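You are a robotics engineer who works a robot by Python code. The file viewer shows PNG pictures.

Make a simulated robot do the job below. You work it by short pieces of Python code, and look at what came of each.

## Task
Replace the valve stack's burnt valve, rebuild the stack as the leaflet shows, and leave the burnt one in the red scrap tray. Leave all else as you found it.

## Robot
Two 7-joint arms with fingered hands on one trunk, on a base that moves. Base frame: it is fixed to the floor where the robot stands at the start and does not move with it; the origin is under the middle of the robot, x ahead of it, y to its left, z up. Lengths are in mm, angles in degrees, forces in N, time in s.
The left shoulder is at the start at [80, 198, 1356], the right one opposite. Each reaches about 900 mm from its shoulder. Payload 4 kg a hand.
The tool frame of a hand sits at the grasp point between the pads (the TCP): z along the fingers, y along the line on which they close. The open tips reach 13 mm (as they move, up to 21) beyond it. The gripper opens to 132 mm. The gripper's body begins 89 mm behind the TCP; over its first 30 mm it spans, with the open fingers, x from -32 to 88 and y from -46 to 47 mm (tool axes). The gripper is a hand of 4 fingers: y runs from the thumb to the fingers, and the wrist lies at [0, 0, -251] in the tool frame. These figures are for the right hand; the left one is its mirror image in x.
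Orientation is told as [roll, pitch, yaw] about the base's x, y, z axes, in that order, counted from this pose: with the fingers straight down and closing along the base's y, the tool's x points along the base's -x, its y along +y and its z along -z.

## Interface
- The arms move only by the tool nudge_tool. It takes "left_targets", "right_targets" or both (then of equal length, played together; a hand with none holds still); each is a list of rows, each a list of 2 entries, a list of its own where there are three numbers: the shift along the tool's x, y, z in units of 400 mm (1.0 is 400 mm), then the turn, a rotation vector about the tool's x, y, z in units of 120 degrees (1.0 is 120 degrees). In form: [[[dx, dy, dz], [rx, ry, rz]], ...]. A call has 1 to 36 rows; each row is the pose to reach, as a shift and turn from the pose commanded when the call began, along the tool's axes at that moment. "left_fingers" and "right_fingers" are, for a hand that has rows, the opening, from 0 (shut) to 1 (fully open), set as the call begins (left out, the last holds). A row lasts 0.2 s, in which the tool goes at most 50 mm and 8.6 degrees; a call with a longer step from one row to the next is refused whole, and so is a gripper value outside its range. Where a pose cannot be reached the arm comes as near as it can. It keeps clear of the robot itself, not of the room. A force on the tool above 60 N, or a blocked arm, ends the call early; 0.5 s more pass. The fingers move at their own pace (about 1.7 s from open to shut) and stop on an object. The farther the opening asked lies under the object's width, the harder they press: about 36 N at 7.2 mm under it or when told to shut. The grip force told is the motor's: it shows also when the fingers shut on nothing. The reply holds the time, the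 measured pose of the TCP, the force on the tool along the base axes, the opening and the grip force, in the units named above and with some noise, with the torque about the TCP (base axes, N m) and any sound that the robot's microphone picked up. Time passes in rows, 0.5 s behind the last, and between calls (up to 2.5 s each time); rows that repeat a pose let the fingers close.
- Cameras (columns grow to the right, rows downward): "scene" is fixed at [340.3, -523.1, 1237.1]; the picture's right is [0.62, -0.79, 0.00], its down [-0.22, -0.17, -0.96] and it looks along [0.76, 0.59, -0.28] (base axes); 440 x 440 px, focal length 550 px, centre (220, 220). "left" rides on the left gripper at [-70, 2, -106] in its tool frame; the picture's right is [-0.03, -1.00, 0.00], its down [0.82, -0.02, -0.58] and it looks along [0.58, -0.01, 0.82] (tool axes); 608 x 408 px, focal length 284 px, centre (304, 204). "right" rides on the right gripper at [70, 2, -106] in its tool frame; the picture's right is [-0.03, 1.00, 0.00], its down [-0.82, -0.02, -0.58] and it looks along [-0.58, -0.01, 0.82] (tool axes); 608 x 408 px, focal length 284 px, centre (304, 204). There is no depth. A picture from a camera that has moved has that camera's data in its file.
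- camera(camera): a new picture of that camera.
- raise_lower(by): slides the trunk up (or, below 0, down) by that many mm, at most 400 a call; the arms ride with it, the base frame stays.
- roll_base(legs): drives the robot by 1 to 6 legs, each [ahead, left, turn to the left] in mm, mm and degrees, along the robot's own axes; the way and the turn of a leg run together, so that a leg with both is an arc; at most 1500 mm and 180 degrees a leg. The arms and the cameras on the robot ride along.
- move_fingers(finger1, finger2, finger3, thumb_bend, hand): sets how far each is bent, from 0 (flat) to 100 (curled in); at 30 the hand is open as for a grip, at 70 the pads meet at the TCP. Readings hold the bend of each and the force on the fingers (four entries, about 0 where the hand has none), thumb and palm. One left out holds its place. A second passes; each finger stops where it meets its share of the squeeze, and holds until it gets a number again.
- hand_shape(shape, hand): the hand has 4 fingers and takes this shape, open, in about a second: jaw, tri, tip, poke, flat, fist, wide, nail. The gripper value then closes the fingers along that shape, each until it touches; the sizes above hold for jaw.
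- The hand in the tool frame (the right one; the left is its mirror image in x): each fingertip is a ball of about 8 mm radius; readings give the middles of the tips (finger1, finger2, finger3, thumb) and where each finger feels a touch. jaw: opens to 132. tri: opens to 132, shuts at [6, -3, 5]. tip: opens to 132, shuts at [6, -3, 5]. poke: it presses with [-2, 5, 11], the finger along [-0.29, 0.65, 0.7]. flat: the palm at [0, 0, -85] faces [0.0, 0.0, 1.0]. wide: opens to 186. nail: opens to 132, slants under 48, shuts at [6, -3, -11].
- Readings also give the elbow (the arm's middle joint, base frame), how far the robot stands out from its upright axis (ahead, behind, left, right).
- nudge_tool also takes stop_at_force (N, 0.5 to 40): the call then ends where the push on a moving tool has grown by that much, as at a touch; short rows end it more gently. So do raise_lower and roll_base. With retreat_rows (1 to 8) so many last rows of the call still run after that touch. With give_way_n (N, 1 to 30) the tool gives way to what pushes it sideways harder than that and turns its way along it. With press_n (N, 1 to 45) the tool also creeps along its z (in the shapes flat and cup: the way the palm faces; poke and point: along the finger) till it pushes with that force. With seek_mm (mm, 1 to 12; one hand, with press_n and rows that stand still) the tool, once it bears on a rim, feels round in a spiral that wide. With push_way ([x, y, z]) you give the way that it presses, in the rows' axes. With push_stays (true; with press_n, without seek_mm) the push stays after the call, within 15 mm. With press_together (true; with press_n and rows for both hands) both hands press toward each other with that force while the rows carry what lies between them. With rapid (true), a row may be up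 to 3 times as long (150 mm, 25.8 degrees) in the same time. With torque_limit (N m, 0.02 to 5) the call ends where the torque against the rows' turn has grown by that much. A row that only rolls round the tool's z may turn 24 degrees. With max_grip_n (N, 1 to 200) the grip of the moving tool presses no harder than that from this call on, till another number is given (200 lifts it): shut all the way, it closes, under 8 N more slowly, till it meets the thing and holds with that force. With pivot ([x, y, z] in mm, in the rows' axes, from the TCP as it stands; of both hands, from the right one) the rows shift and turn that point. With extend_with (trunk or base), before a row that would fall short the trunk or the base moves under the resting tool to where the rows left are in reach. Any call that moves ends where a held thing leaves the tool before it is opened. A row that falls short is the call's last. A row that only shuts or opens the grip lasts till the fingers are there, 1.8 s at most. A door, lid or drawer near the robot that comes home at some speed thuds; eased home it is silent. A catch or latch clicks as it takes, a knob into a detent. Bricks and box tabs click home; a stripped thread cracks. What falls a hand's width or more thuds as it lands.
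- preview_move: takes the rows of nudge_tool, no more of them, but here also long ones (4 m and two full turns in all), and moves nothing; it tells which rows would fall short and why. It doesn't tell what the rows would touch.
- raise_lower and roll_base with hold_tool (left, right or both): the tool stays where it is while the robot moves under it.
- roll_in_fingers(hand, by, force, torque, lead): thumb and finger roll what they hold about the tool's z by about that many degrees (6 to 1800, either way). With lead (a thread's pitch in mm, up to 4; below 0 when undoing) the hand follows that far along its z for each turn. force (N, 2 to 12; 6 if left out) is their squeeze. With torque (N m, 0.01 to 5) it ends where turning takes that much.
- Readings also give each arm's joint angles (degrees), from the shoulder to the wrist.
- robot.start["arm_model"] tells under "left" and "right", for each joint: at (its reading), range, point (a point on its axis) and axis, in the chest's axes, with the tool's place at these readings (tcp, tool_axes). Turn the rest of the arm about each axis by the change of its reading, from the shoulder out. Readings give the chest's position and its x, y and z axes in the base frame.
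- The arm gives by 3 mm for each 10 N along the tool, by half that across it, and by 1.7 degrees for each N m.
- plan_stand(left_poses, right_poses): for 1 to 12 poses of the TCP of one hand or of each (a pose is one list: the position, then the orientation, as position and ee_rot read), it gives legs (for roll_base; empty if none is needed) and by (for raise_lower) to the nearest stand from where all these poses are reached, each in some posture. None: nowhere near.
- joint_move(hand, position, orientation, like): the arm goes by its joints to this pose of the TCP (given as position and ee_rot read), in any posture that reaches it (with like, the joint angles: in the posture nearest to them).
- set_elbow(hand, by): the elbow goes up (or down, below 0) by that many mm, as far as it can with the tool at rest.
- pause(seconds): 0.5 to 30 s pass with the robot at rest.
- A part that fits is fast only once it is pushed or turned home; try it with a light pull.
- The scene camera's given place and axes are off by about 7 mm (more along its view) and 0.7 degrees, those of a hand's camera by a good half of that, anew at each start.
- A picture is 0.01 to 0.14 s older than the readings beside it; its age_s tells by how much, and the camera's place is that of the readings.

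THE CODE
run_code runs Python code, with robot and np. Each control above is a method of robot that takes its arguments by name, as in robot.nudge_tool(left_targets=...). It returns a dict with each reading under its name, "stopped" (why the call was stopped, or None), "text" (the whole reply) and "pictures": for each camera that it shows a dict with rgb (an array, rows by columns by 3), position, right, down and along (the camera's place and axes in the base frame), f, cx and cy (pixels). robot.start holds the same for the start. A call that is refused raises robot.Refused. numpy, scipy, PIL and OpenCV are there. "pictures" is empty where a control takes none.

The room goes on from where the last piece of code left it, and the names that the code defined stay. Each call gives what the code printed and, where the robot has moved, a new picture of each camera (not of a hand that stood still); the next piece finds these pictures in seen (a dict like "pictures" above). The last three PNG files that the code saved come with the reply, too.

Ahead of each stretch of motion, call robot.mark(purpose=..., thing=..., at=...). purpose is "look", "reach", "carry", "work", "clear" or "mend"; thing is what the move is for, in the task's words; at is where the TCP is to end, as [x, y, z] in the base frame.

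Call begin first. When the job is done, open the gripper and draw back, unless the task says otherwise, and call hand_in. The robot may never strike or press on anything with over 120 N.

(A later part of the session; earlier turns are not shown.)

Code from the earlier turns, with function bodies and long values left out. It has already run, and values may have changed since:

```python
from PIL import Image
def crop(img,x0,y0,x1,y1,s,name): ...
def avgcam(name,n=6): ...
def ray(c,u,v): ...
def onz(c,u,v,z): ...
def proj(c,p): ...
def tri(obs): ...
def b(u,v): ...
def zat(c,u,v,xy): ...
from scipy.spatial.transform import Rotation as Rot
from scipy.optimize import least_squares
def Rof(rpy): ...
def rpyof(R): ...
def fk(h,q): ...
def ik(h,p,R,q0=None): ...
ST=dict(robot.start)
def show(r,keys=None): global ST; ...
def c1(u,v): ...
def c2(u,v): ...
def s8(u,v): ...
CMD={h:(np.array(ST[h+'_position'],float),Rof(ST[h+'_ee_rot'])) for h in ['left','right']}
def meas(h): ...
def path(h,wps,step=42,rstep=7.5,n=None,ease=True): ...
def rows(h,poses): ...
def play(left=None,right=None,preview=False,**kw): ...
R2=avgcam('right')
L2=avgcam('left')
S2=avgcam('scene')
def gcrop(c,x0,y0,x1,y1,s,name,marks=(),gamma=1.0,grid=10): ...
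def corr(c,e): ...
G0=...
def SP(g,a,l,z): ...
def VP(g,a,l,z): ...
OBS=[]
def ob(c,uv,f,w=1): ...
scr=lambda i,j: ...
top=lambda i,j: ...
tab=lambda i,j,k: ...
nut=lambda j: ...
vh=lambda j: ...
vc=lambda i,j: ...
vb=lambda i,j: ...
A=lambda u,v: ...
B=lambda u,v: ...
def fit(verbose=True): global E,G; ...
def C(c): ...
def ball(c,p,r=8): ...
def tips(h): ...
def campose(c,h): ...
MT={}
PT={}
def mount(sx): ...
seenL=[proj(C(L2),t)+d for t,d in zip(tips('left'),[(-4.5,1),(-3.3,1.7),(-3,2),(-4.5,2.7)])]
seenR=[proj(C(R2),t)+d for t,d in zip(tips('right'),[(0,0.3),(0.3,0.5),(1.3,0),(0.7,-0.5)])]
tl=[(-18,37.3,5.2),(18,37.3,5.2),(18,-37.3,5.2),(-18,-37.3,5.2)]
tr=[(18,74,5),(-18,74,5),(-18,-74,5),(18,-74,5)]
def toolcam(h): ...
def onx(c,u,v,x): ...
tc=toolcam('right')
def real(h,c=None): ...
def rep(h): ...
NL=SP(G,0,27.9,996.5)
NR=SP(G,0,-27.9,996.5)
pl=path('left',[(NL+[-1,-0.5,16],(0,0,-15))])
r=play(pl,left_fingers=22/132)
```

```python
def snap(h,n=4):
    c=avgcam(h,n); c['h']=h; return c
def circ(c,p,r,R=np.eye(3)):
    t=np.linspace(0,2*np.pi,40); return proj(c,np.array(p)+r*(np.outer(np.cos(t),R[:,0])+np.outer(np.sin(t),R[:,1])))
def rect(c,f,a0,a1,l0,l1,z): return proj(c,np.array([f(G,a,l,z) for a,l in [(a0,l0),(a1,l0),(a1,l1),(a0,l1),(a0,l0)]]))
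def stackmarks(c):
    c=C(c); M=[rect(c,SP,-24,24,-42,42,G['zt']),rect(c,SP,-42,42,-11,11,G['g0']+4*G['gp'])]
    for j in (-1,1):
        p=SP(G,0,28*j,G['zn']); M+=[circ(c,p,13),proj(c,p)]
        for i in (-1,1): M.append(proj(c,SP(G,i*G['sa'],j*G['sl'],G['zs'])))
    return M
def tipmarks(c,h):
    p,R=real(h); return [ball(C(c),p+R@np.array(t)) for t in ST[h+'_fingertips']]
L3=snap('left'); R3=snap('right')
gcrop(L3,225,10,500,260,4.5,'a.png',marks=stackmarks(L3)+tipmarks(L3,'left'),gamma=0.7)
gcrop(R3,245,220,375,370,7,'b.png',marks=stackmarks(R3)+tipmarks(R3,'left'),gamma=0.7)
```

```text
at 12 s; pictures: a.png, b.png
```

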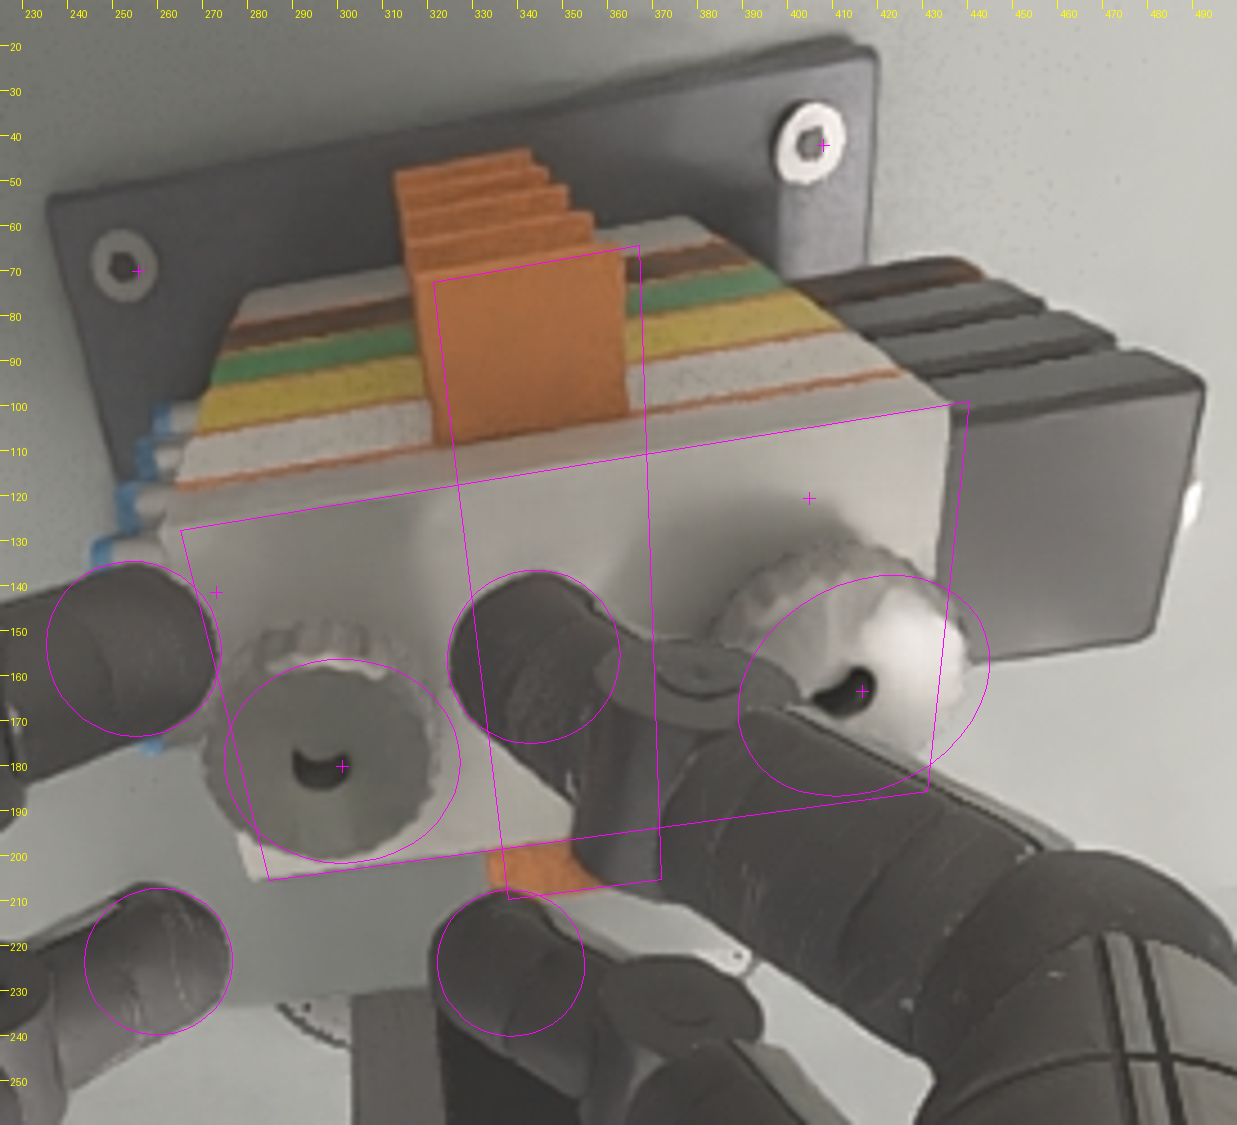

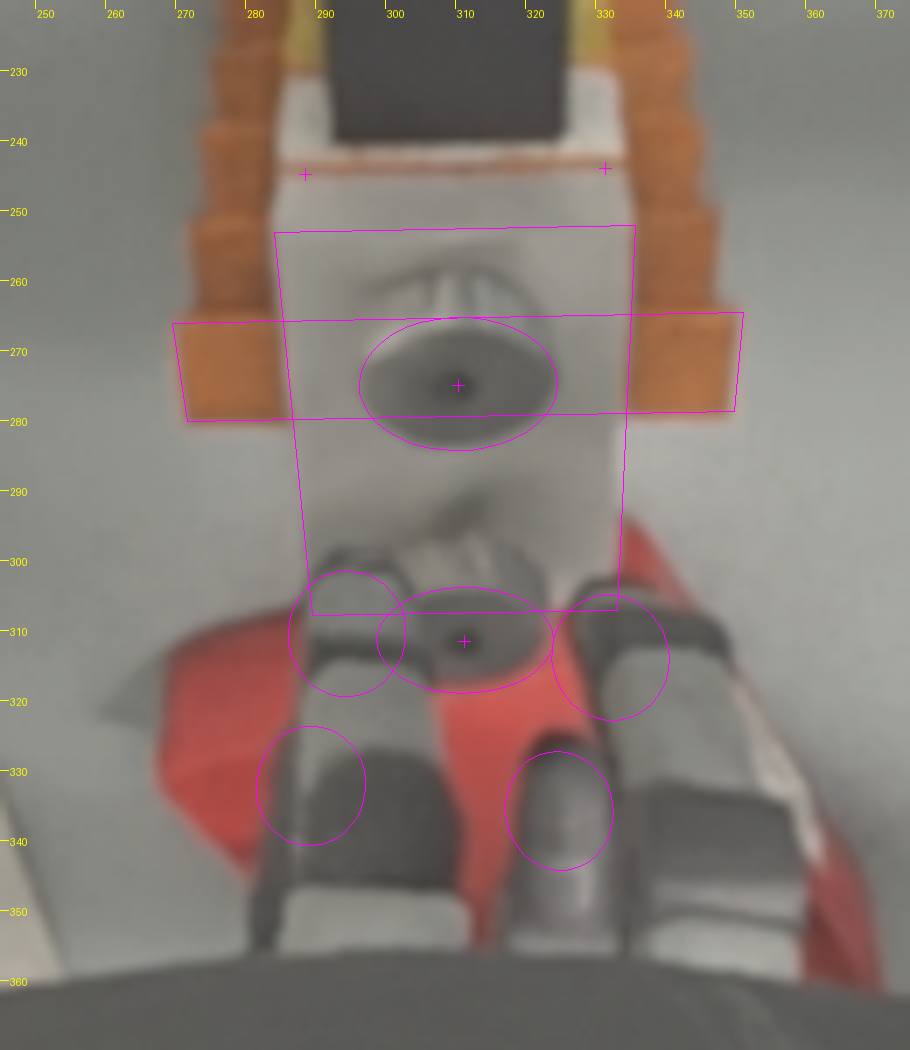

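```python
# split off tip observations
OBS0=OBS[:-16]; TIPOBS=[]
for h,T,SS in (('left',tl,seenL),('right',tr,seenR)):
    for t,uv in zip(T,SS): TIPOBS.append((h,np.array(t,float),np.array(uv)))
for t,uv in zip([(-18,18.9,5),(18,18.9,5),(18,-18.9,5),(-18,-18.9,5)],[(133,649),(158,961),(506,962),(534,657)]): TIPOBS.append(('left',np.array(t,float),np.array([225+uv[0]/4.5,10+uv[1]/4.5])))
OBS=list(OBS0)+[o for o in OBS[-16:] if o[0] is S2]
D=lambda u,v:(225+u/4.5,10+v/4.5)
for uv,f in [((123,267),scr(1,1)),((810,143),scr(1,-1)),((414,277),tab(1,1,4)),((622,244),tab(1,-1,4)),((950,404),top(1,-1)),((162,529),top(1,1)),((250,880),top(-1,1)),((322,766),nut(1)),((845,692),nut(-1)),
   ((405,243),tab(1,1,3)),((593,212),tab(1,-1,3)),((567,186),tab(1,-1,2)),((547,167),tab(1,-1,1)),((530,149),tab(1,-1,0)),((395,173),tab(1,1,0))]: ob(L3,D(*uv),f)
def tcam(h,e):
    return corr(dict(position=PT[h],right=MT[h][:,0],down=MT[h][:,1],along=MT[h][:,2],f=284.1,cx=304,cy=204),e)
def camat(h,p,R,e=None):
    t=tcam(h,E[h] if e is None else e); d=dict(t)
    d['position']=p+R@t['position']
    for k in ('right','down','along'): d[k]=R@t[k]
    return d
def pert(c,d):
    p,R=campose(c,c['h']); return p+d[:3],Rot.from_rotvec(np.radians(d[3:])).as_matrix()@R
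def fit():
    global G,E
    keys=list(G0); pics=[]
    for o in OBS:
        if o[0]['h']!='scene' and not any(o[0] is q for q in pics): pics.append(o[0])
    nk=len(keys); x0=np.r_[[G0[k] for k in keys],np.zeros(18+6*len(pics))]
    def un(x): return dict(zip(keys,x)),dict(left=x[nk:nk+6],right=x[nk+6:nk+12],scene=x[nk+12:nk+18]),x[nk+18:].reshape(-1,6)
    def f(x):
        g,e,d=un(x); cc={id(c):camat(c['h'],*pert(c,d[i]),e[c['h']]) for i,c in enumerate(pics)}; o=[]
        for c,uv,fn,w in OBS:
            if id(c) not in cc: cc[id(c)]=corr(c,e['scene'])
            o+=list((proj(cc[id(c)],fn(g))-uv)*w/0.5)
        tc={h:tcam(h,e[h]) for h in ('left','right')}
        for h,t,uv in TIPOBS: o+=list((proj(tc[h],t)-uv)/0.8)
        return np.r_[o,e['left'][:3]/2.5,e['left'][3:]/0.3,e['right'][:3]/2.5,e['right'][3:]/0.3,e['scene'][:3]/6,e['scene'][3:]/0.5,(d[:,:3]/1.2).ravel(),(d[:,3:]/0.15).ravel(),(x[:nk]-x0[:nk])/100]
    s=least_squares(f,x0,loss='soft_l1',f_scale=2); G,E,d=un(s.x)
    sd=np.sqrt(np.diag(np.linalg.inv(s.jac.T@s.jac)))
    print({k:f'{G[k]:.1f}±{sd[i]:.1f}' for i,k in enumerate(keys)}); print({k:v.round(2) for k,v in E.items()})
    for c,dd in zip(pics,d): c['d']=dd; print(c['h'],campose(c,c['h'])[0].round(0),dd.round(2))
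    res=s.fun[:2*(len(OBS)+len(TIPOBS))].reshape(-1,2)*0.5; print('rms',np.sqrt((res**2).mean()),[(i,res[i].round(1)) for i in range(len(res)) if np.abs(res[i]).max()>1.0])
fit()
def C(c):
    if c['h']=='scene': return corr(c,E['scene'])
    return camat(c['h'],*pert(c,c.get('d',np.zeros(6))))
p,R=pert(L3,L3['d']); print(p.round(1),rpyof(R).round(2),SP(G,0,G['rs'],G['zn']).round(1))
```

```text
{'X': '949.8±0.6', 'Y': '12.1±0.6', 'psi': '-4.4±0.2', 'W': '23.7±0.1', 'L': '41.8±0.2', 'zt': '982.2±0.6', 'zn': '996.9±0.6', 'rs': '27.9±0.2', 'tw': '11.1±0.1', 'te': '41.7±0.2', 'g0': '885.0±1.0', 'gp': '21.0±0.2', 'sa': '31.9±0.2', 'sl': '62.0±0.3', 'zs': '861.2±0.9', 'VX': '903.0±1.1', 'VY': '-278.1±0.8', 'Vpsi': '-7.3±0.3', 'Vz': '867.5±1.1', 'Zt': '850.8±1.3'}
{'left': array([ 2.25, -1.1 ,  1.98,  0.27,  0.03,  0.1 ]), 'right': array([ 0.68,  2.2 , -6.21, -0.02, -0.24,  0.12]), 'scene': array([-9.31,  6.72,  3.15,  0.45,  0.57, -0.25])}
left [ 953.   63. 1075.] [-0.67  0.99  0.18  0.04  0.01 -0.15]
right [ 938. -148. 1058.] [ 1.13  0.13 -0.02 -0.02 -0.07 -0.01]
right [ 841. -160. 1025.] [ 0.44  0.27 -0.05  0.05 -0.03 -0.01]
left [865. 170. 995.] [-0.21 -0.07  0.04 -0.    0.01 -0.01]
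left [ 953.   40. 1014.] [-0.67 -1.15 -0.48 -0.05  0.01  0.04]
rms 0.32834998931056675 [(89, array([ 1.1, -0.4]))]
[ 952.5   38.5 1013.9] [ -0.08   0.43 -14.97] [952.   39.9 996.9]
at 12 s; pictures: none, as the robot has not moved
```

```python
CMD['left']=(p,Rof([0,0,-15]))
NL=SP(G,0,27.9,997.2); NR=SP(G,0,-27.9,997.2)
r=play(path('left',[(NL,None)],step=8),stop_at_force=6)
if not r['stopped']:
    r=play([CMD['left']]*3,left_fingers=0,max_grip_n=20)
    print(r['text']); rep('left')
```

```text
stopped: None
left [951.3, 39.6, 997.6] [0.2, 0.3, -14.9] F [-0.2, 0.6, 1.5] T [0.03, 0.0, 0.01] w 21.3 grip 0.1 [1.2, 0.1, 0.2, 0.1, 0.2, 0.1]
t: 13.1 | left joints allow a turn about the tool's z of: [40.0, -320.0]
left err [-0.7 -0.3  0.4]
stopped: None
left [952.6, 41.0, 997.6] [0.3, 0.3, -14.9] F [1.2, 1.2, 3.5] T [0.05, -0.08, 0.02] w 0.6 grip 11.1 [4.3, 0.1, 0.1, 0.0, 0.5, 0.0]
t: 14.2 | left joints allow a turn about the tool's z of: [40.0, -320.0]
left err [0.6 1.1 0.4]
t: 14.2
left_position: [952.6, 41.0, 997.6]
left_ee_rot: [0.3, 0.3, -14.9]
left_contact_force: [1.2, 1.2, 3.5]
left_mean force: [0.17, 0.52, 2.23]
left_ft_torque: [0.05, -0.08, 0.02]
left_width: 0.6
left_finger_force: 11.1
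left_shape: tip
left_bend: [69.0, 67.0, 71.0, 70.0]
left_finger forces: [4.3, 0.1, 0.1, 0.0, 0.5, 0.0]
left_fingertips: [[-18.9, 8.4, 6.1], [17.2, 11.7, 5.3], [17.7, -6.0, 6.1], [-17.4, -9.8, 5.7]]
left_touch: [[-17.2, 6.7, 12.8], -, -, [-11.9, -6.1, 5.9]]
left_joint angles: [-19.3, -2.3, 85.8, 21.9, 130.4, 133.7, -131.0]
left_elbow: [668.0, 158.2, 1203.2]
right_position: [939.1, -148.8, 1058.2]
right_ee_rot: [-0.1, -0.1, 85.5]
right_contact_force: [-0.1, 0.4, 0.4]
right_mean force: [0.05, -0.04, 0.17]
right_ft_torque: [0.03, 0.02, -0.01]
right_width: 132.2
right_finger_force: 0.0
right_shape: jaw
right_bend: [30.0, 30.0, 30.0, 30.0]
right_finger forces: [0.1, 0.1, 0.1, 0.0, 0.0, 0.0]
right_fingertips: [[18.3, 73.3, 5.0], [-18.5, 74.1, 4.8], [-17.9, -74.1, 5.6], [17.6, -73.7, 5.0]]
right_joint angles: [-6.5, -5.6, 91.5, 29.7, 114.1, 154.9, -59.1]
right_elbow: [643.6, -163.2, 1210.8]
left joints allow a turn about the tool's z of: [40.0, -320.0]
trunk travel left (down, up): [-765.0, 75.0]
robot x, y, heading: [426.3, 32.7, -4.0]
stands out: [619.0, 275.0, 284.0, 275.0]
chest position: [429.3, 33.9, 1354.3]
chest axes: [[0.9974, -0.072, -0.0023], [0.072, 0.9974, 0.0002], [0.0023, -0.0004, 1.0]]
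left real [953.   39.8 998.7] [  0.09   0.29 -14.91] cmd [952.   39.9 997.2] [  0.   0. -15.] d [ 1.  -0.2  1.5]
at 14 s; pictures: scene, left
```

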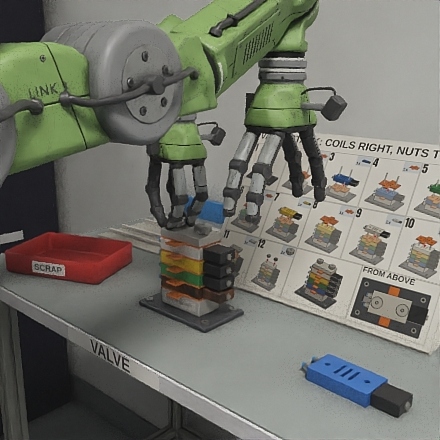

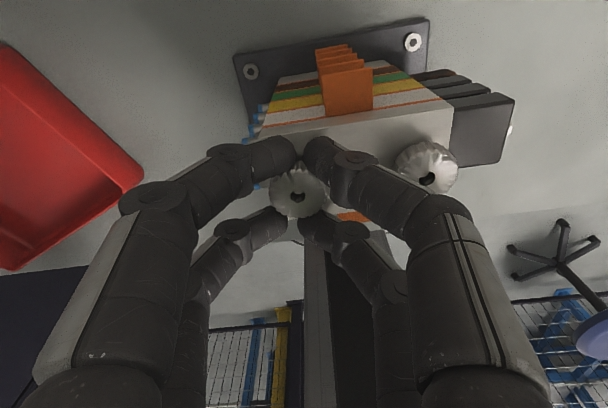

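```python
L4=snap('left'); R4=snap('right'); S4=snap('scene')
L4['d']=L3['d'].copy()
def tipmarks(c,h,pose=None):
    p,R=pose or real(h); return [ball(C(c),p+R@np.array(t)) for t in ST[h+'_fingertips']]
gcrop(L4,225,10,500,260,4.5,'a.png',marks=stackmarks(L4)+tipmarks(L4,'left',pert(L4,L4['d'])),gamma=0.7)
R4['d']=R2['d'].copy()
gcrop(R4,245,220,375,370,7,'b.png',marks=stackmarks(R4)+tipmarks(R4,'left',pert(L4,L4['d'])),gamma=0.7)
gcrop(S4,140,180,240,260,11,'c.png',marks=stackmarks(S4)+tipmarks(S4,'left',pert(L4,L4['d'])),gamma=0.7)
```

```text
at 14 s; pictures: a.png, b.png, c.png
```

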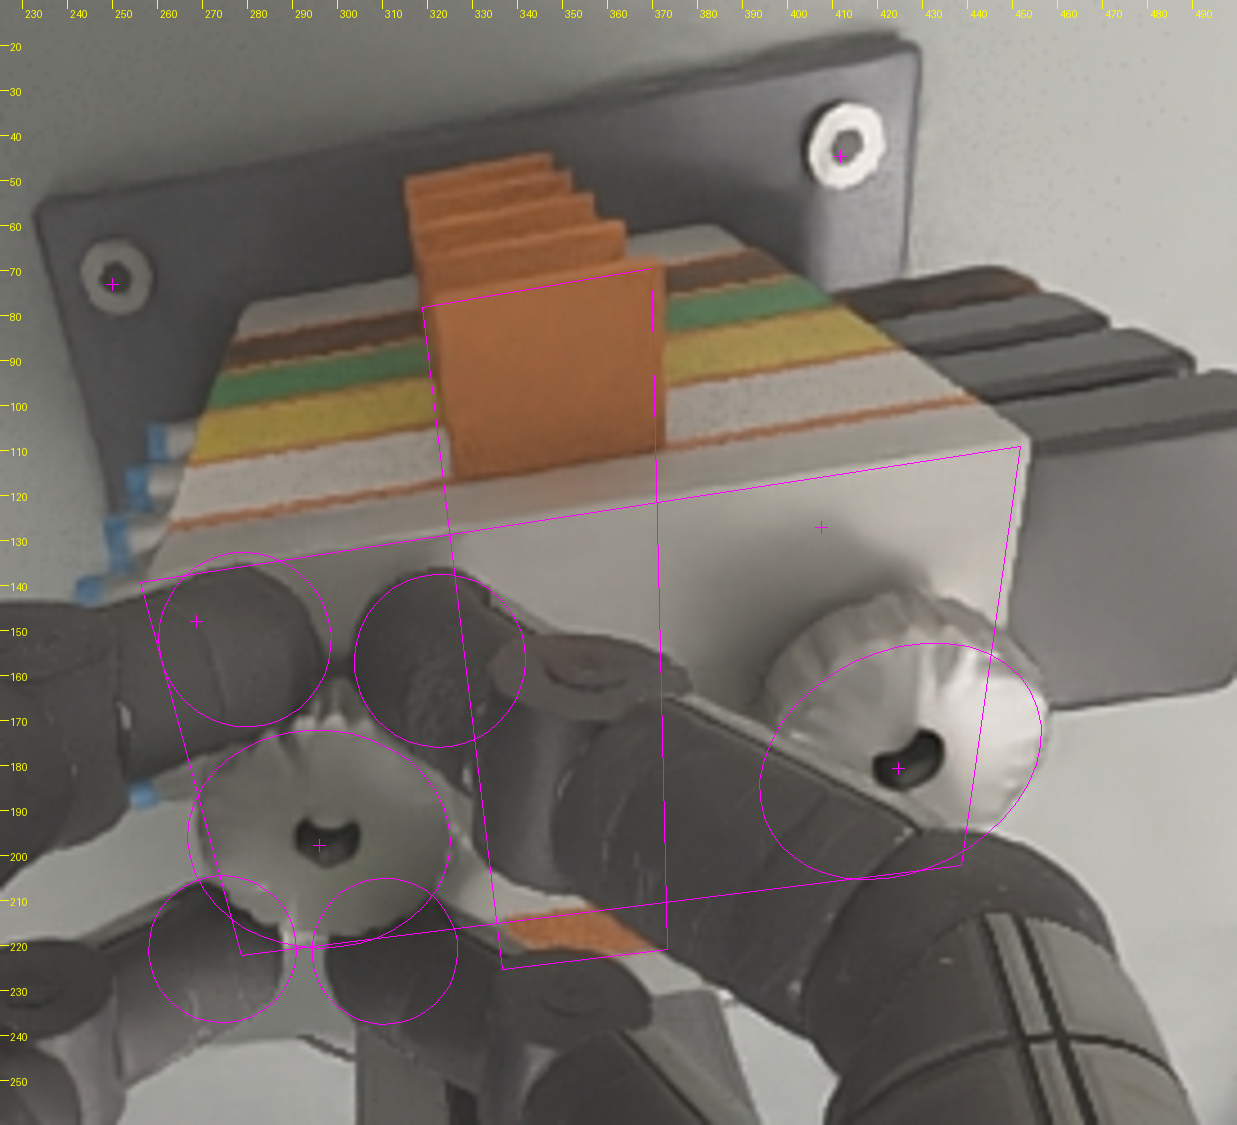

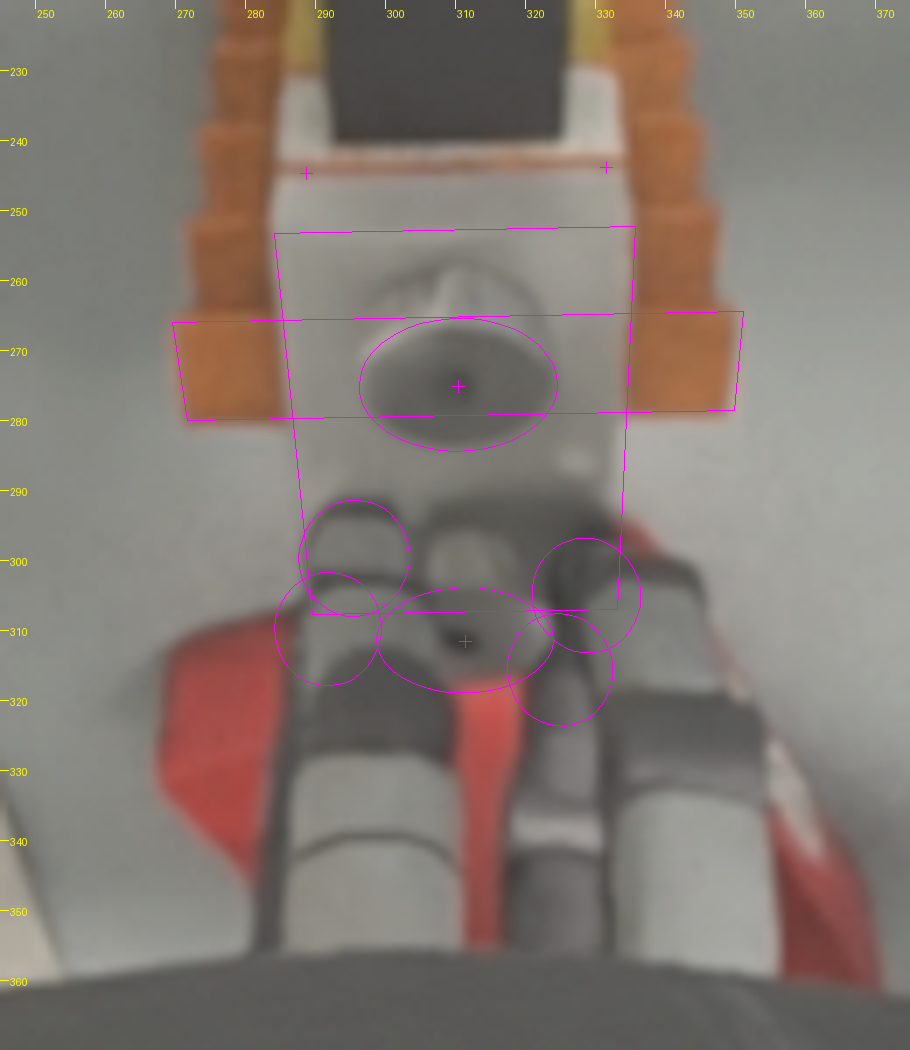

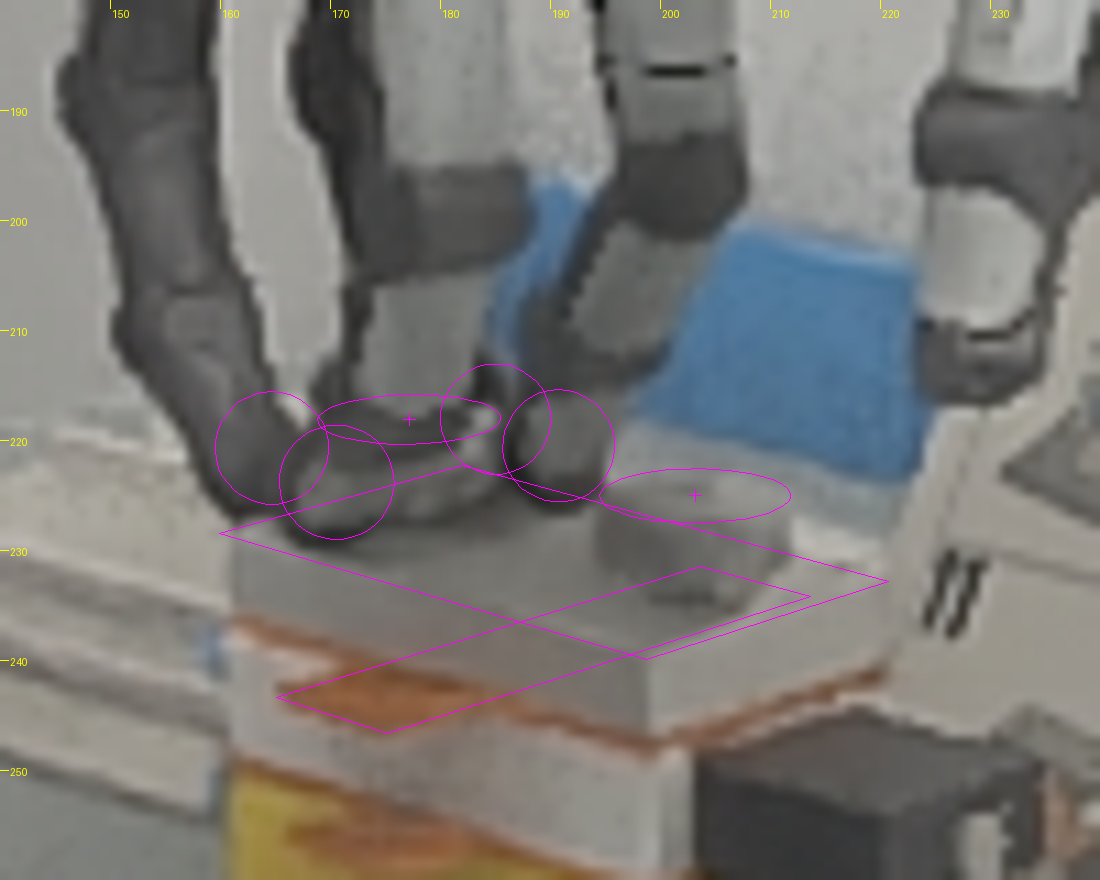

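```python
def locate(c,obs,sp=2.0,sr=0.2,quiet=False):
    """true tool pose from one picture: obs=[(uv,point)]"""
    def f(d):
        cc=camat(c['h'],*pert(c,d))
        return np.r_[np.concatenate([(proj(cc,P_)-np.array(uv))/0.5 for uv,P_ in obs]),d[:3]/sp,d[3:]/sr]
    s=least_squares(f,np.zeros(6),loss='soft_l1',f_scale=2); c['d']=s.x
    p,R=pert(c,s.x)
    if not quiet: print('locate',c['h'],p.round(1),rpyof(R).round(2),'d',s.x.round(2),'res',(s.fun[:2*len(obs)]*0.5).round(1))
    return p,R
p,R=locate(L4,[(D(*uv),f(G)) for uv,f in [((116,277),scr(1,1)),((847,146),scr(1,-1)),((436,302),tab(1,1,4)),((661,259),tab(1,-1,4)),((1029,437),top(1,-1)),((328,838),nut(1)),((908,759),nut(-1))]])
print(NL, CMD['left'][0])
```

```text
locate left [951.7  39.7 998.4] [  0.03   0.42 -14.98] d [-1.32 -0.07 -0.29 -0.03  0.14 -0.07] res [ 0.1  0.1  0.   0.2 -1.1 -0.4  0.3  0.3  0.1  0.3  0.2 -0.3  0.1 -0.1]
[951.96353006  39.93228363 997.2       ] [951.96353006  39.93228363 997.2       ]
at 14 s; pictures: none, as the robot has not moved
```

```python
robot.mark(purpose='reach',thing='left nut',at=[934,45,999])
p0,R0_=CMD['left']
tgt=np.r_[NL[:2],999.3]+R0_@np.array([18,0,0])
up=(p0+[0,0,2.1],R0_)
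r=play([up,up,up,(up[0]+(tgt-up[0])*0.3,R0_),(up[0]+(tgt-up[0])*0.75,R0_),(tgt,R0_)],left_fingers=35/132,max_grip_n=200)
print(r['left_fingertips'])
robot.mark(purpose='work',thing='left nut',at=tgt.round(0).tolist())
r=robot.roll_in_fingers(hand='left',by=-40,force=10,lead=-1.0)
print(r['text']); show(r,['left'])
```

```text
stopped: None
left [935.0, 44.3, 998.7] [0.2, 0.3, -14.9] F [-0.2, -0.1, 0.4] T [-0.03, 0.02, 0.0] w 35.0 grip 0.1 [0.0, 0.1, 0.0, 0.0, 0.1, 0.0]
t: 15.9 | left joints allow a turn about the tool's z of: [40.0, -320.0]
left err [ 0.4 -0.3 -0.6]
[[-17.8, 24.9, 4.5], [17.9, 24.8, 5.2], [17.7, -25.4, 4.4], [-19.1, -26.4, 4.7]]
t: 27.6
left_position: [934.7, 44.9, 1000.1]
left_ee_rot: [-0.4, 0.3, -14.8]
left_contact_force: [0.4, -0.1, 0.9]
left_mean force: [-0.06, -0.02, 0.26]
left_ft_torque: [0.0, -0.01, 0.0]
left_width: 19.3
left_finger_force: 0.1
left_shape: tip
left_bend: [63.0, 64.0, 64.0, 64.0]
left_finger forces: [1.9, 0.1, 0.0, 0.1, 1.5, 0.0]
left_fingertips: [[-17.9, 18.7, 5.3], [18.5, 18.5, 4.5], [17.8, -18.8, 4.7], [-18.3, -18.9, 5.5]]
left_touch: [[-18.9, 13.4, 6.3], -, -, [-17.5, -12.4, 6.4]]
left_joint angles: [-19.3, -8.0, 89.5, 25.7, 129.0, 136.6, -132.7]
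left_elbow: [655.8, 167.2, 1197.5]
right_position: [939.2, -148.5, 1058.2]
right_ee_rot: [-0.1, -0.1, 85.5]
right_contact_force: [-0.3, 0.8, -0.4]
right_mean force: [-0.11, -0.02, -0.18]
right_ft_torque: [0.0, 0.0, 0.01]
right_width: 132.2
right_finger_force: 0.0
right_shape: jaw
right_bend: [30.0, 30.0, 30.0, 30.0]
right_finger forces: [0.1, 0.1, 0.1, 0.0, 0.0, 0.0]
right_fingertips: [[18.3, 73.3, 5.0], [-18.5, 74.1, 4.8], [-17.9, -74.1, 5.6], [17.6, -73.7, 5.0]]
right_joint angles: [-6.6, -5.4, 92.0, 29.2, 113.8, 155.3, -59.3]
right_elbow: [645.4, -158.9, 1212.6]
trunk travel left (down, up): [-762.0, 78.0]
robot x, y, heading: [426.3, 32.7, -4.0]
stands out: [608.0, 275.0, 284.0, 275.0]
chest position: [430.4, 34.4, 1351.5]
chest axes: [[0.9974, -0.072, -0.0023], [0.072, 0.9974, 0.0002], [0.0022, -0.0003, 1.0]]
fingers rolled: -39.0
strokes: 1
stopped: None
left [934.7, 44.9, 1000.1] [-0.4, 0.3, -14.8] F [0.4, -0.1, 0.9] T [0.0, -0.01, 0.0] w 19.3 grip 0.1 [1.9, 0.1, 0.0, 0.1, 1.5, 0.0]
t: 27.6 | fingers rolled: -39.0 | strokes: 1
at 28 s; pictures: scene, left
```

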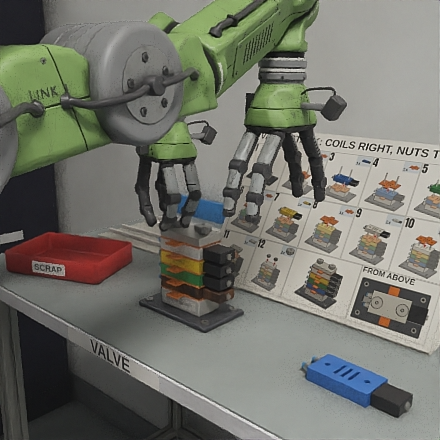

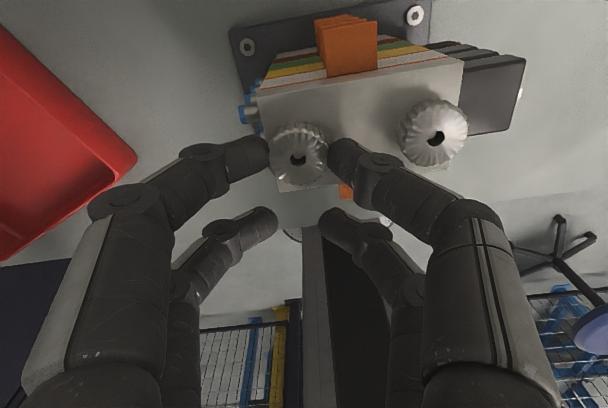

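```python
PV={'left':np.array([-18.,0,0]),'right':np.array([18.,0,0])}
def turnrows(deg,dz,step=18,hold=2):
    n=int(np.ceil(abs(deg)/step))+1
    w=np.ones(n); w[0]=0.35; w[-1]=0.65; s=np.cumsum(w)/w.sum()
    s=np.r_[s,[1]*hold]
    return [[[0,0,float(dz*x/400)],[0,0,float(deg*x/120)]] for x in s]
try:
    print(robot.preview_move(left_targets=turnrows(-310,-1),pivot=PV['left'].tolist())['text'])
except Exception as e: print('E',e)
L5=snap('left')
gcrop(L5,225,0,500,250,4.5,'a.png',marks=stackmarks(L5),gamma=0.7)
```

```text
every row is in reach
left fingertips at the last pose, as now bent (base frame): [[970.0, 47.0, 994.0], [954.0, 79.0, 995.0], [922.0, 64.0, 995.0], [936.0, 31.0, 994.0]]
at 28 s; pictures: scene, a.png
```

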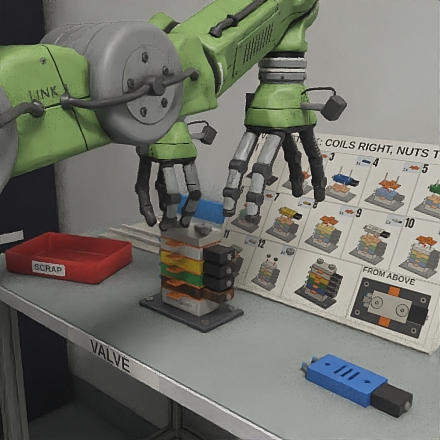

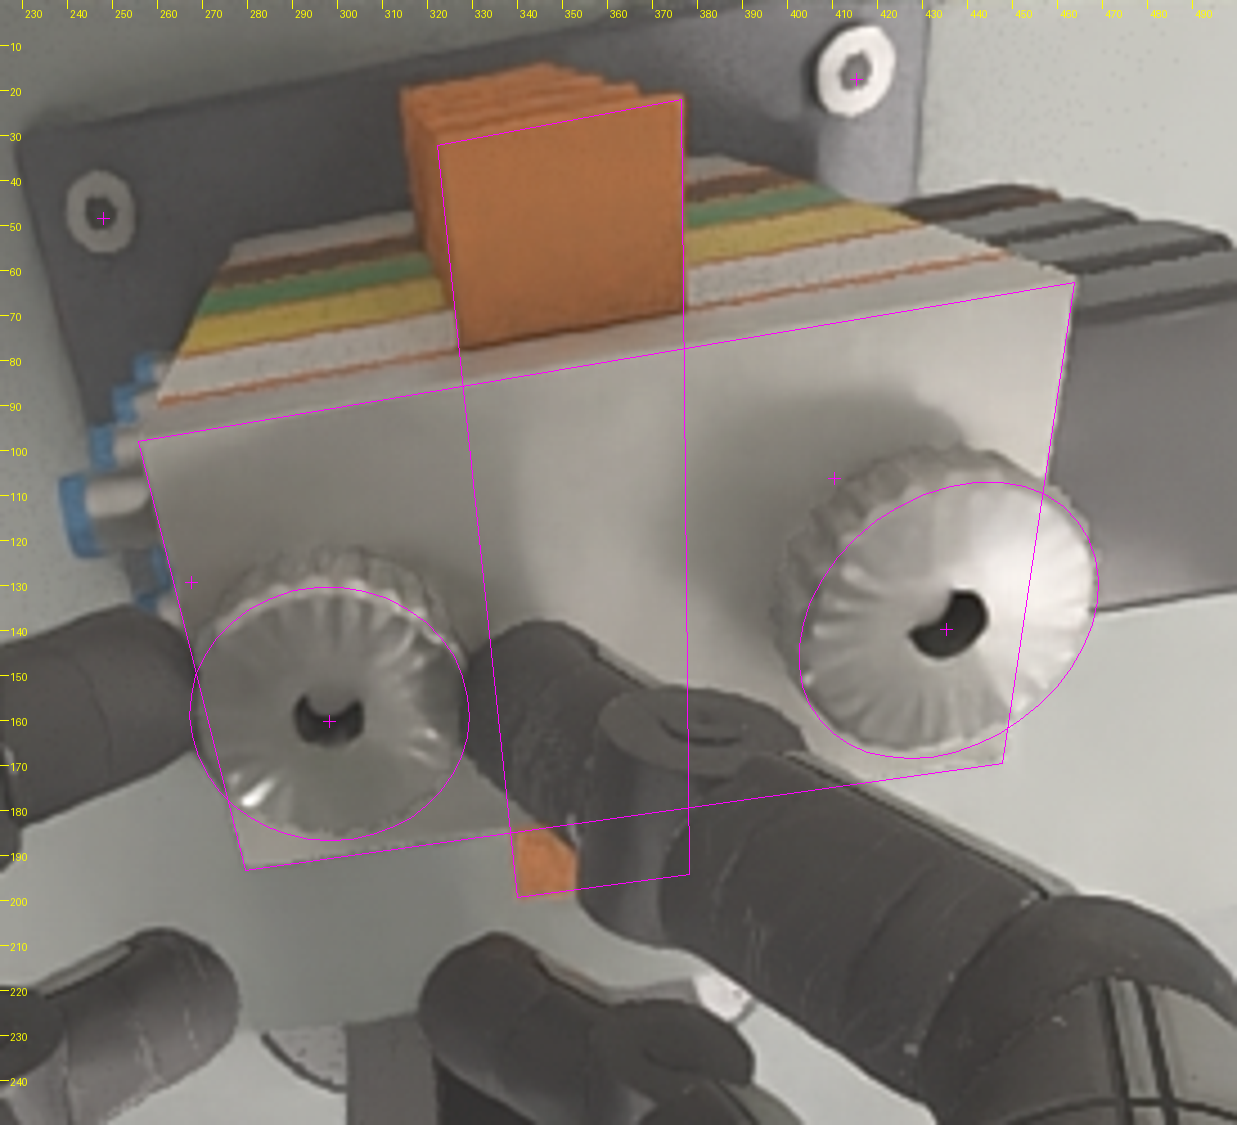

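```python
p,R=locate(L5,[(D(*uv),f(G)) for uv,f in [((100,212),scr(1,1)),((855,71),scr(1,-1)),((440,141),tab(1,1,4)),((683,94),tab(1,-1,4)),((1076,278),top(1,-1)),((140,438),top(1,1)),((243,866),top(-1,1)),((328,715),nut(1)),((947,624),nut(-1))]])
print('nut in tool',R.T@(np.r_[NL[:2],997]-p))
r=robot.move_fingers(hand='left',finger1=72,thumb_bend=72,finger2=30,finger3=30)
show(r,['left']); print(r['left_fingertips'],r.get('left_touch'),r['left_bend'])
```

```text
locate left [938.1  43.2 997.1] [ -0.47  -0.91 -14.88] d [ 2.17 -0.68 -3.75 -0.25 -0.98  0.01] res [ 0.6 -1.  -0.2 -0.3 -0.8  0.3 -0.2  0.7  0.   0.2 -0.6 -0.2  0.2 -1.1
  0.2  0.3  0.9 -0. ]
nut in tool [-14.19065185   0.4425914    0.32102715]
stopped: None
left [934.7, 42.1, 1001.5] [-0.5, 0.0, -15.1] F [-1.8, -2.4, 5.0] T [-0.07, -0.06, -0.05] w 20.4 grip 12.6 [11.3, 0.1, 0.0, 0.0, 14.3, 0.0]
t: 28.7
[[-18.6, 20.6, 7.5], [18.2, 62.9, 6.8], [18.5, -64.0, 6.9], [-17.9, -15.1, 7.3]] [[-18.9, 15.6, 7.7], None, None, [-17.7, -10.0, 7.3]] [62.0, 36.0, 36.0, 69.0]
at 29 s; pictures: scene
```

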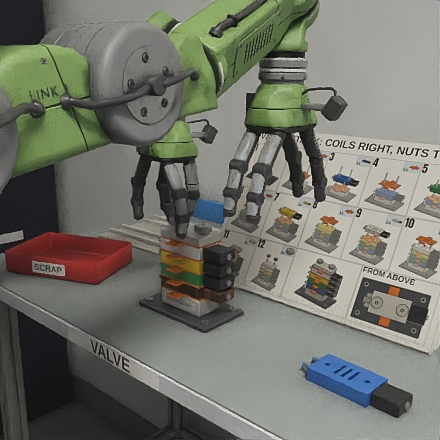

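```python
r=robot.pause(seconds=0.5)
show(r,['left']); print(r['left_fingertips'],r.get('left_touch'),r['left_bend'],r['left_mean force'])
L6=snap('left')
L6['d']=np.zeros(6)
gcrop(L6,225,0,500,250,4.5,'a.png',marks=stackmarks(L6),gamma=0.7); rep('left')
```

```text
stopped: None
left [934.7, 42.1, 1001.5] [-0.5, 0.0, -15.1] F [-2.3, -3.5, 4.9] T [-0.05, -0.06, -0.04] w 20.4 grip 12.5 [11.2, 0.0, 0.0, 0.0, 14.6, 0.1]
t: 29.2
[[-18.6, 20.6, 7.5], [17.9, 63.7, 7.3], [18.3, -65.1, 7.0], [-17.9, -15.1, 7.3]] [[-18.6, 15.1, 8.2], None, None, [-17.9, -9.6, 8.0]] [62.0, 36.0, 35.0, 69.0] [-1.37, -2.84, 4.57]
left real [ 935.4   43.2 1003.2] [ -0.58  -0.04 -14.97] cmd [934.6  44.6 999.3] [  0.   0. -15.] d [ 0.8 -1.4  3.9]
at 29 s; pictures: scene, a.png
```

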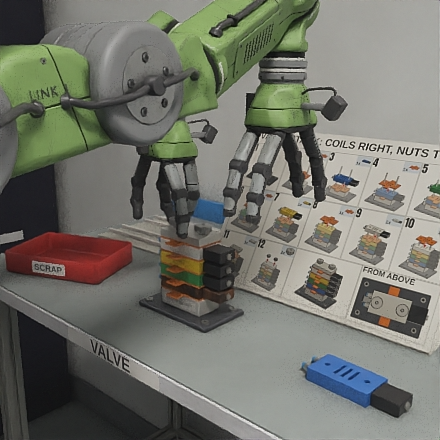

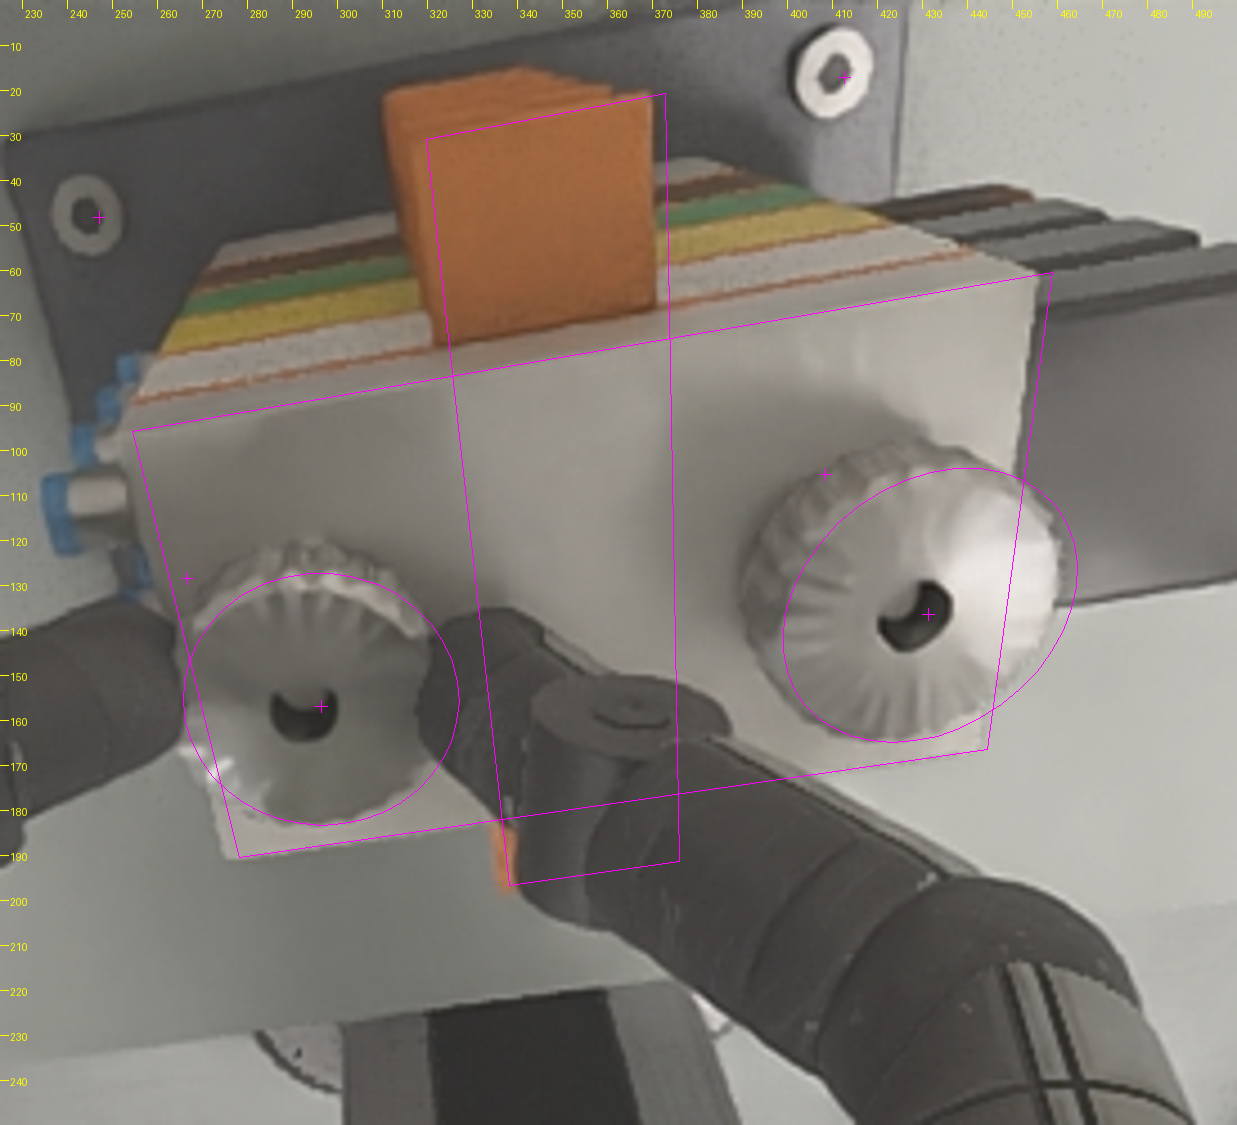

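```python
r=robot.move_fingers(hand='left',finger2=22,finger3=22)
show(r,['left']); print(r['left_fingertips'],r.get('left_touch'),r['left_bend'])
ft=np.array(r['left_fingertips']); rad=np.hypot(ft[1:3,0]+18,ft[1:3,1]); print(rad)
if rad.min()>80:
    r=robot.nudge_tool(left_targets=turnrows(-300,-1.5,hold=3),pivot=[-18,0,0],torque_limit=1.0)
    show(r,['left']); print(r['left_fingertips'],r.get('left_touch'),r['left_bend'],r.get('left_mean force'),r['left_joint angles'])
```

```text
stopped: None
left [934.8, 42.2, 1001.5] [-0.5, 0.0, -15.1] F [-2.3, -2.4, 4.8] T [-0.07, -0.05, -0.05] w 20.8 grip 12.4 [10.9, 0.0, 0.0, 0.0, 14.0, 0.0]
t: 30.1
[[-18.6, 20.6, 7.5], [18.9, 82.9, 0.9], [18.2, -83.5, 0.9], [-17.9, -15.1, 7.3]] [[-18.3, 14.8, 8.1], None, None, [-18.5, -9.8, 7.6]] [62.0, 23.0, 22.0, 69.0]
[90.74150098 91.00928524]
Traceback (most recent call last):
  File "code29", line 6, in <module>
    r=robot.nudge_tool(left_targets=turnrows(-300,-1.5,hold=3),pivot=[-18,0,0],torque_limit=1.0)
Refused: row 2 steps farther than a row can; nothing moved
at 30 s; pictures: scene
```

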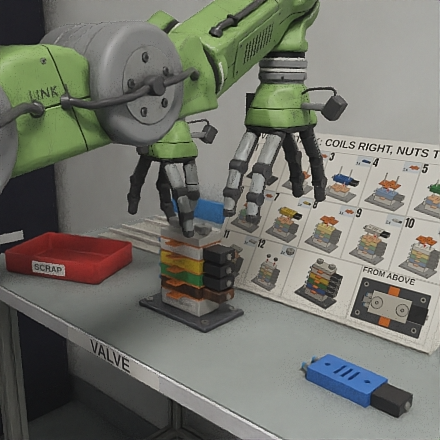

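```python
r=robot.nudge_tool(left_targets=turnrows(-280,-1.5,step=8.5,hold=2),pivot=[-18,0,0],torque_limit=1.0)
show(r,['left']); print(r['left_fingertips'],r.get('left_touch'),r['left_bend'],r.get('left_mean force'),r['left_joint angles'])
```

```text
stopped: None
left [953.1, 58.1, 1000.0] [-0.5, -0.7, -95.1] F [-4.2, 2.1, 4.4] T [-0.08, 0.1, -0.1] w 20.5 grip 11.3 [9.8, 0.0, 0.1, 0.0, 14.9, 0.0]
t: 37.4 | left joints allow a turn about the tool's z of: [320.0, -50.0]
[[-18.0, 19.2, 7.1], [17.8, 83.4, 0.9], [18.2, -83.5, 0.9], [-18.3, -15.1, 8.8]] [[-18.2, 14.0, 6.8], None, None, [-18.1, -11.4, 9.5]] [63.0, 22.0, 22.0, 69.0] [-4.26, 2.6, 3.84] [-16.7, 4.2, 58.1, 55.9, 105.2, 165.4, 120.5]
at 37 s; pictures: scene, left
```

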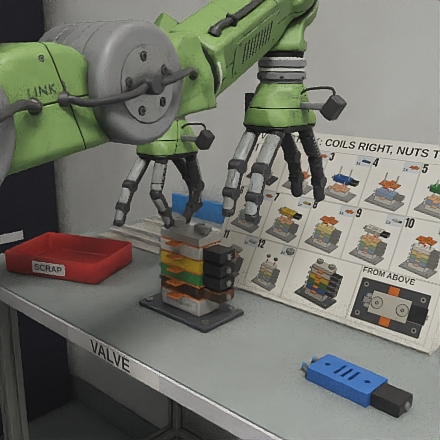

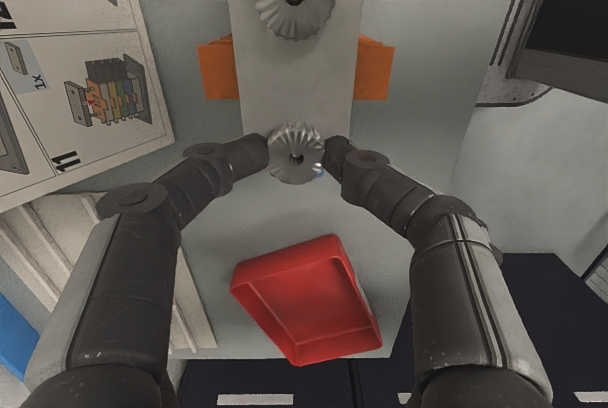

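```python
R5=snap('right',8); R5['d']=R2['d'].copy(); L7=snap('left'); L7['d']=np.zeros(6)
def side(cs,box,s,name,gamma=0.7):
    ims=[]
    for c in cs:
        gcrop(c,*box,s,'tmp.png',gamma=gamma,grid=5 if s>=10 else 10); ims.append(np.array(Image.open('tmp.png')))
    import os; os.remove('tmp.png')
    Image.fromarray(np.hstack(ims)).save(name)
side([R2,R5],(288,255,334,325),14,'a.png')
gcrop(L7,190,0,410,200,5,'b.png',marks=stackmarks(L7),gamma=0.7)
print(R2['position'],R5['position'])
```

```text
[ 930.8 -217.6 1164.7] [ 930.7 -218.9 1165.2]
at 37 s; pictures: a.png, b.png
```

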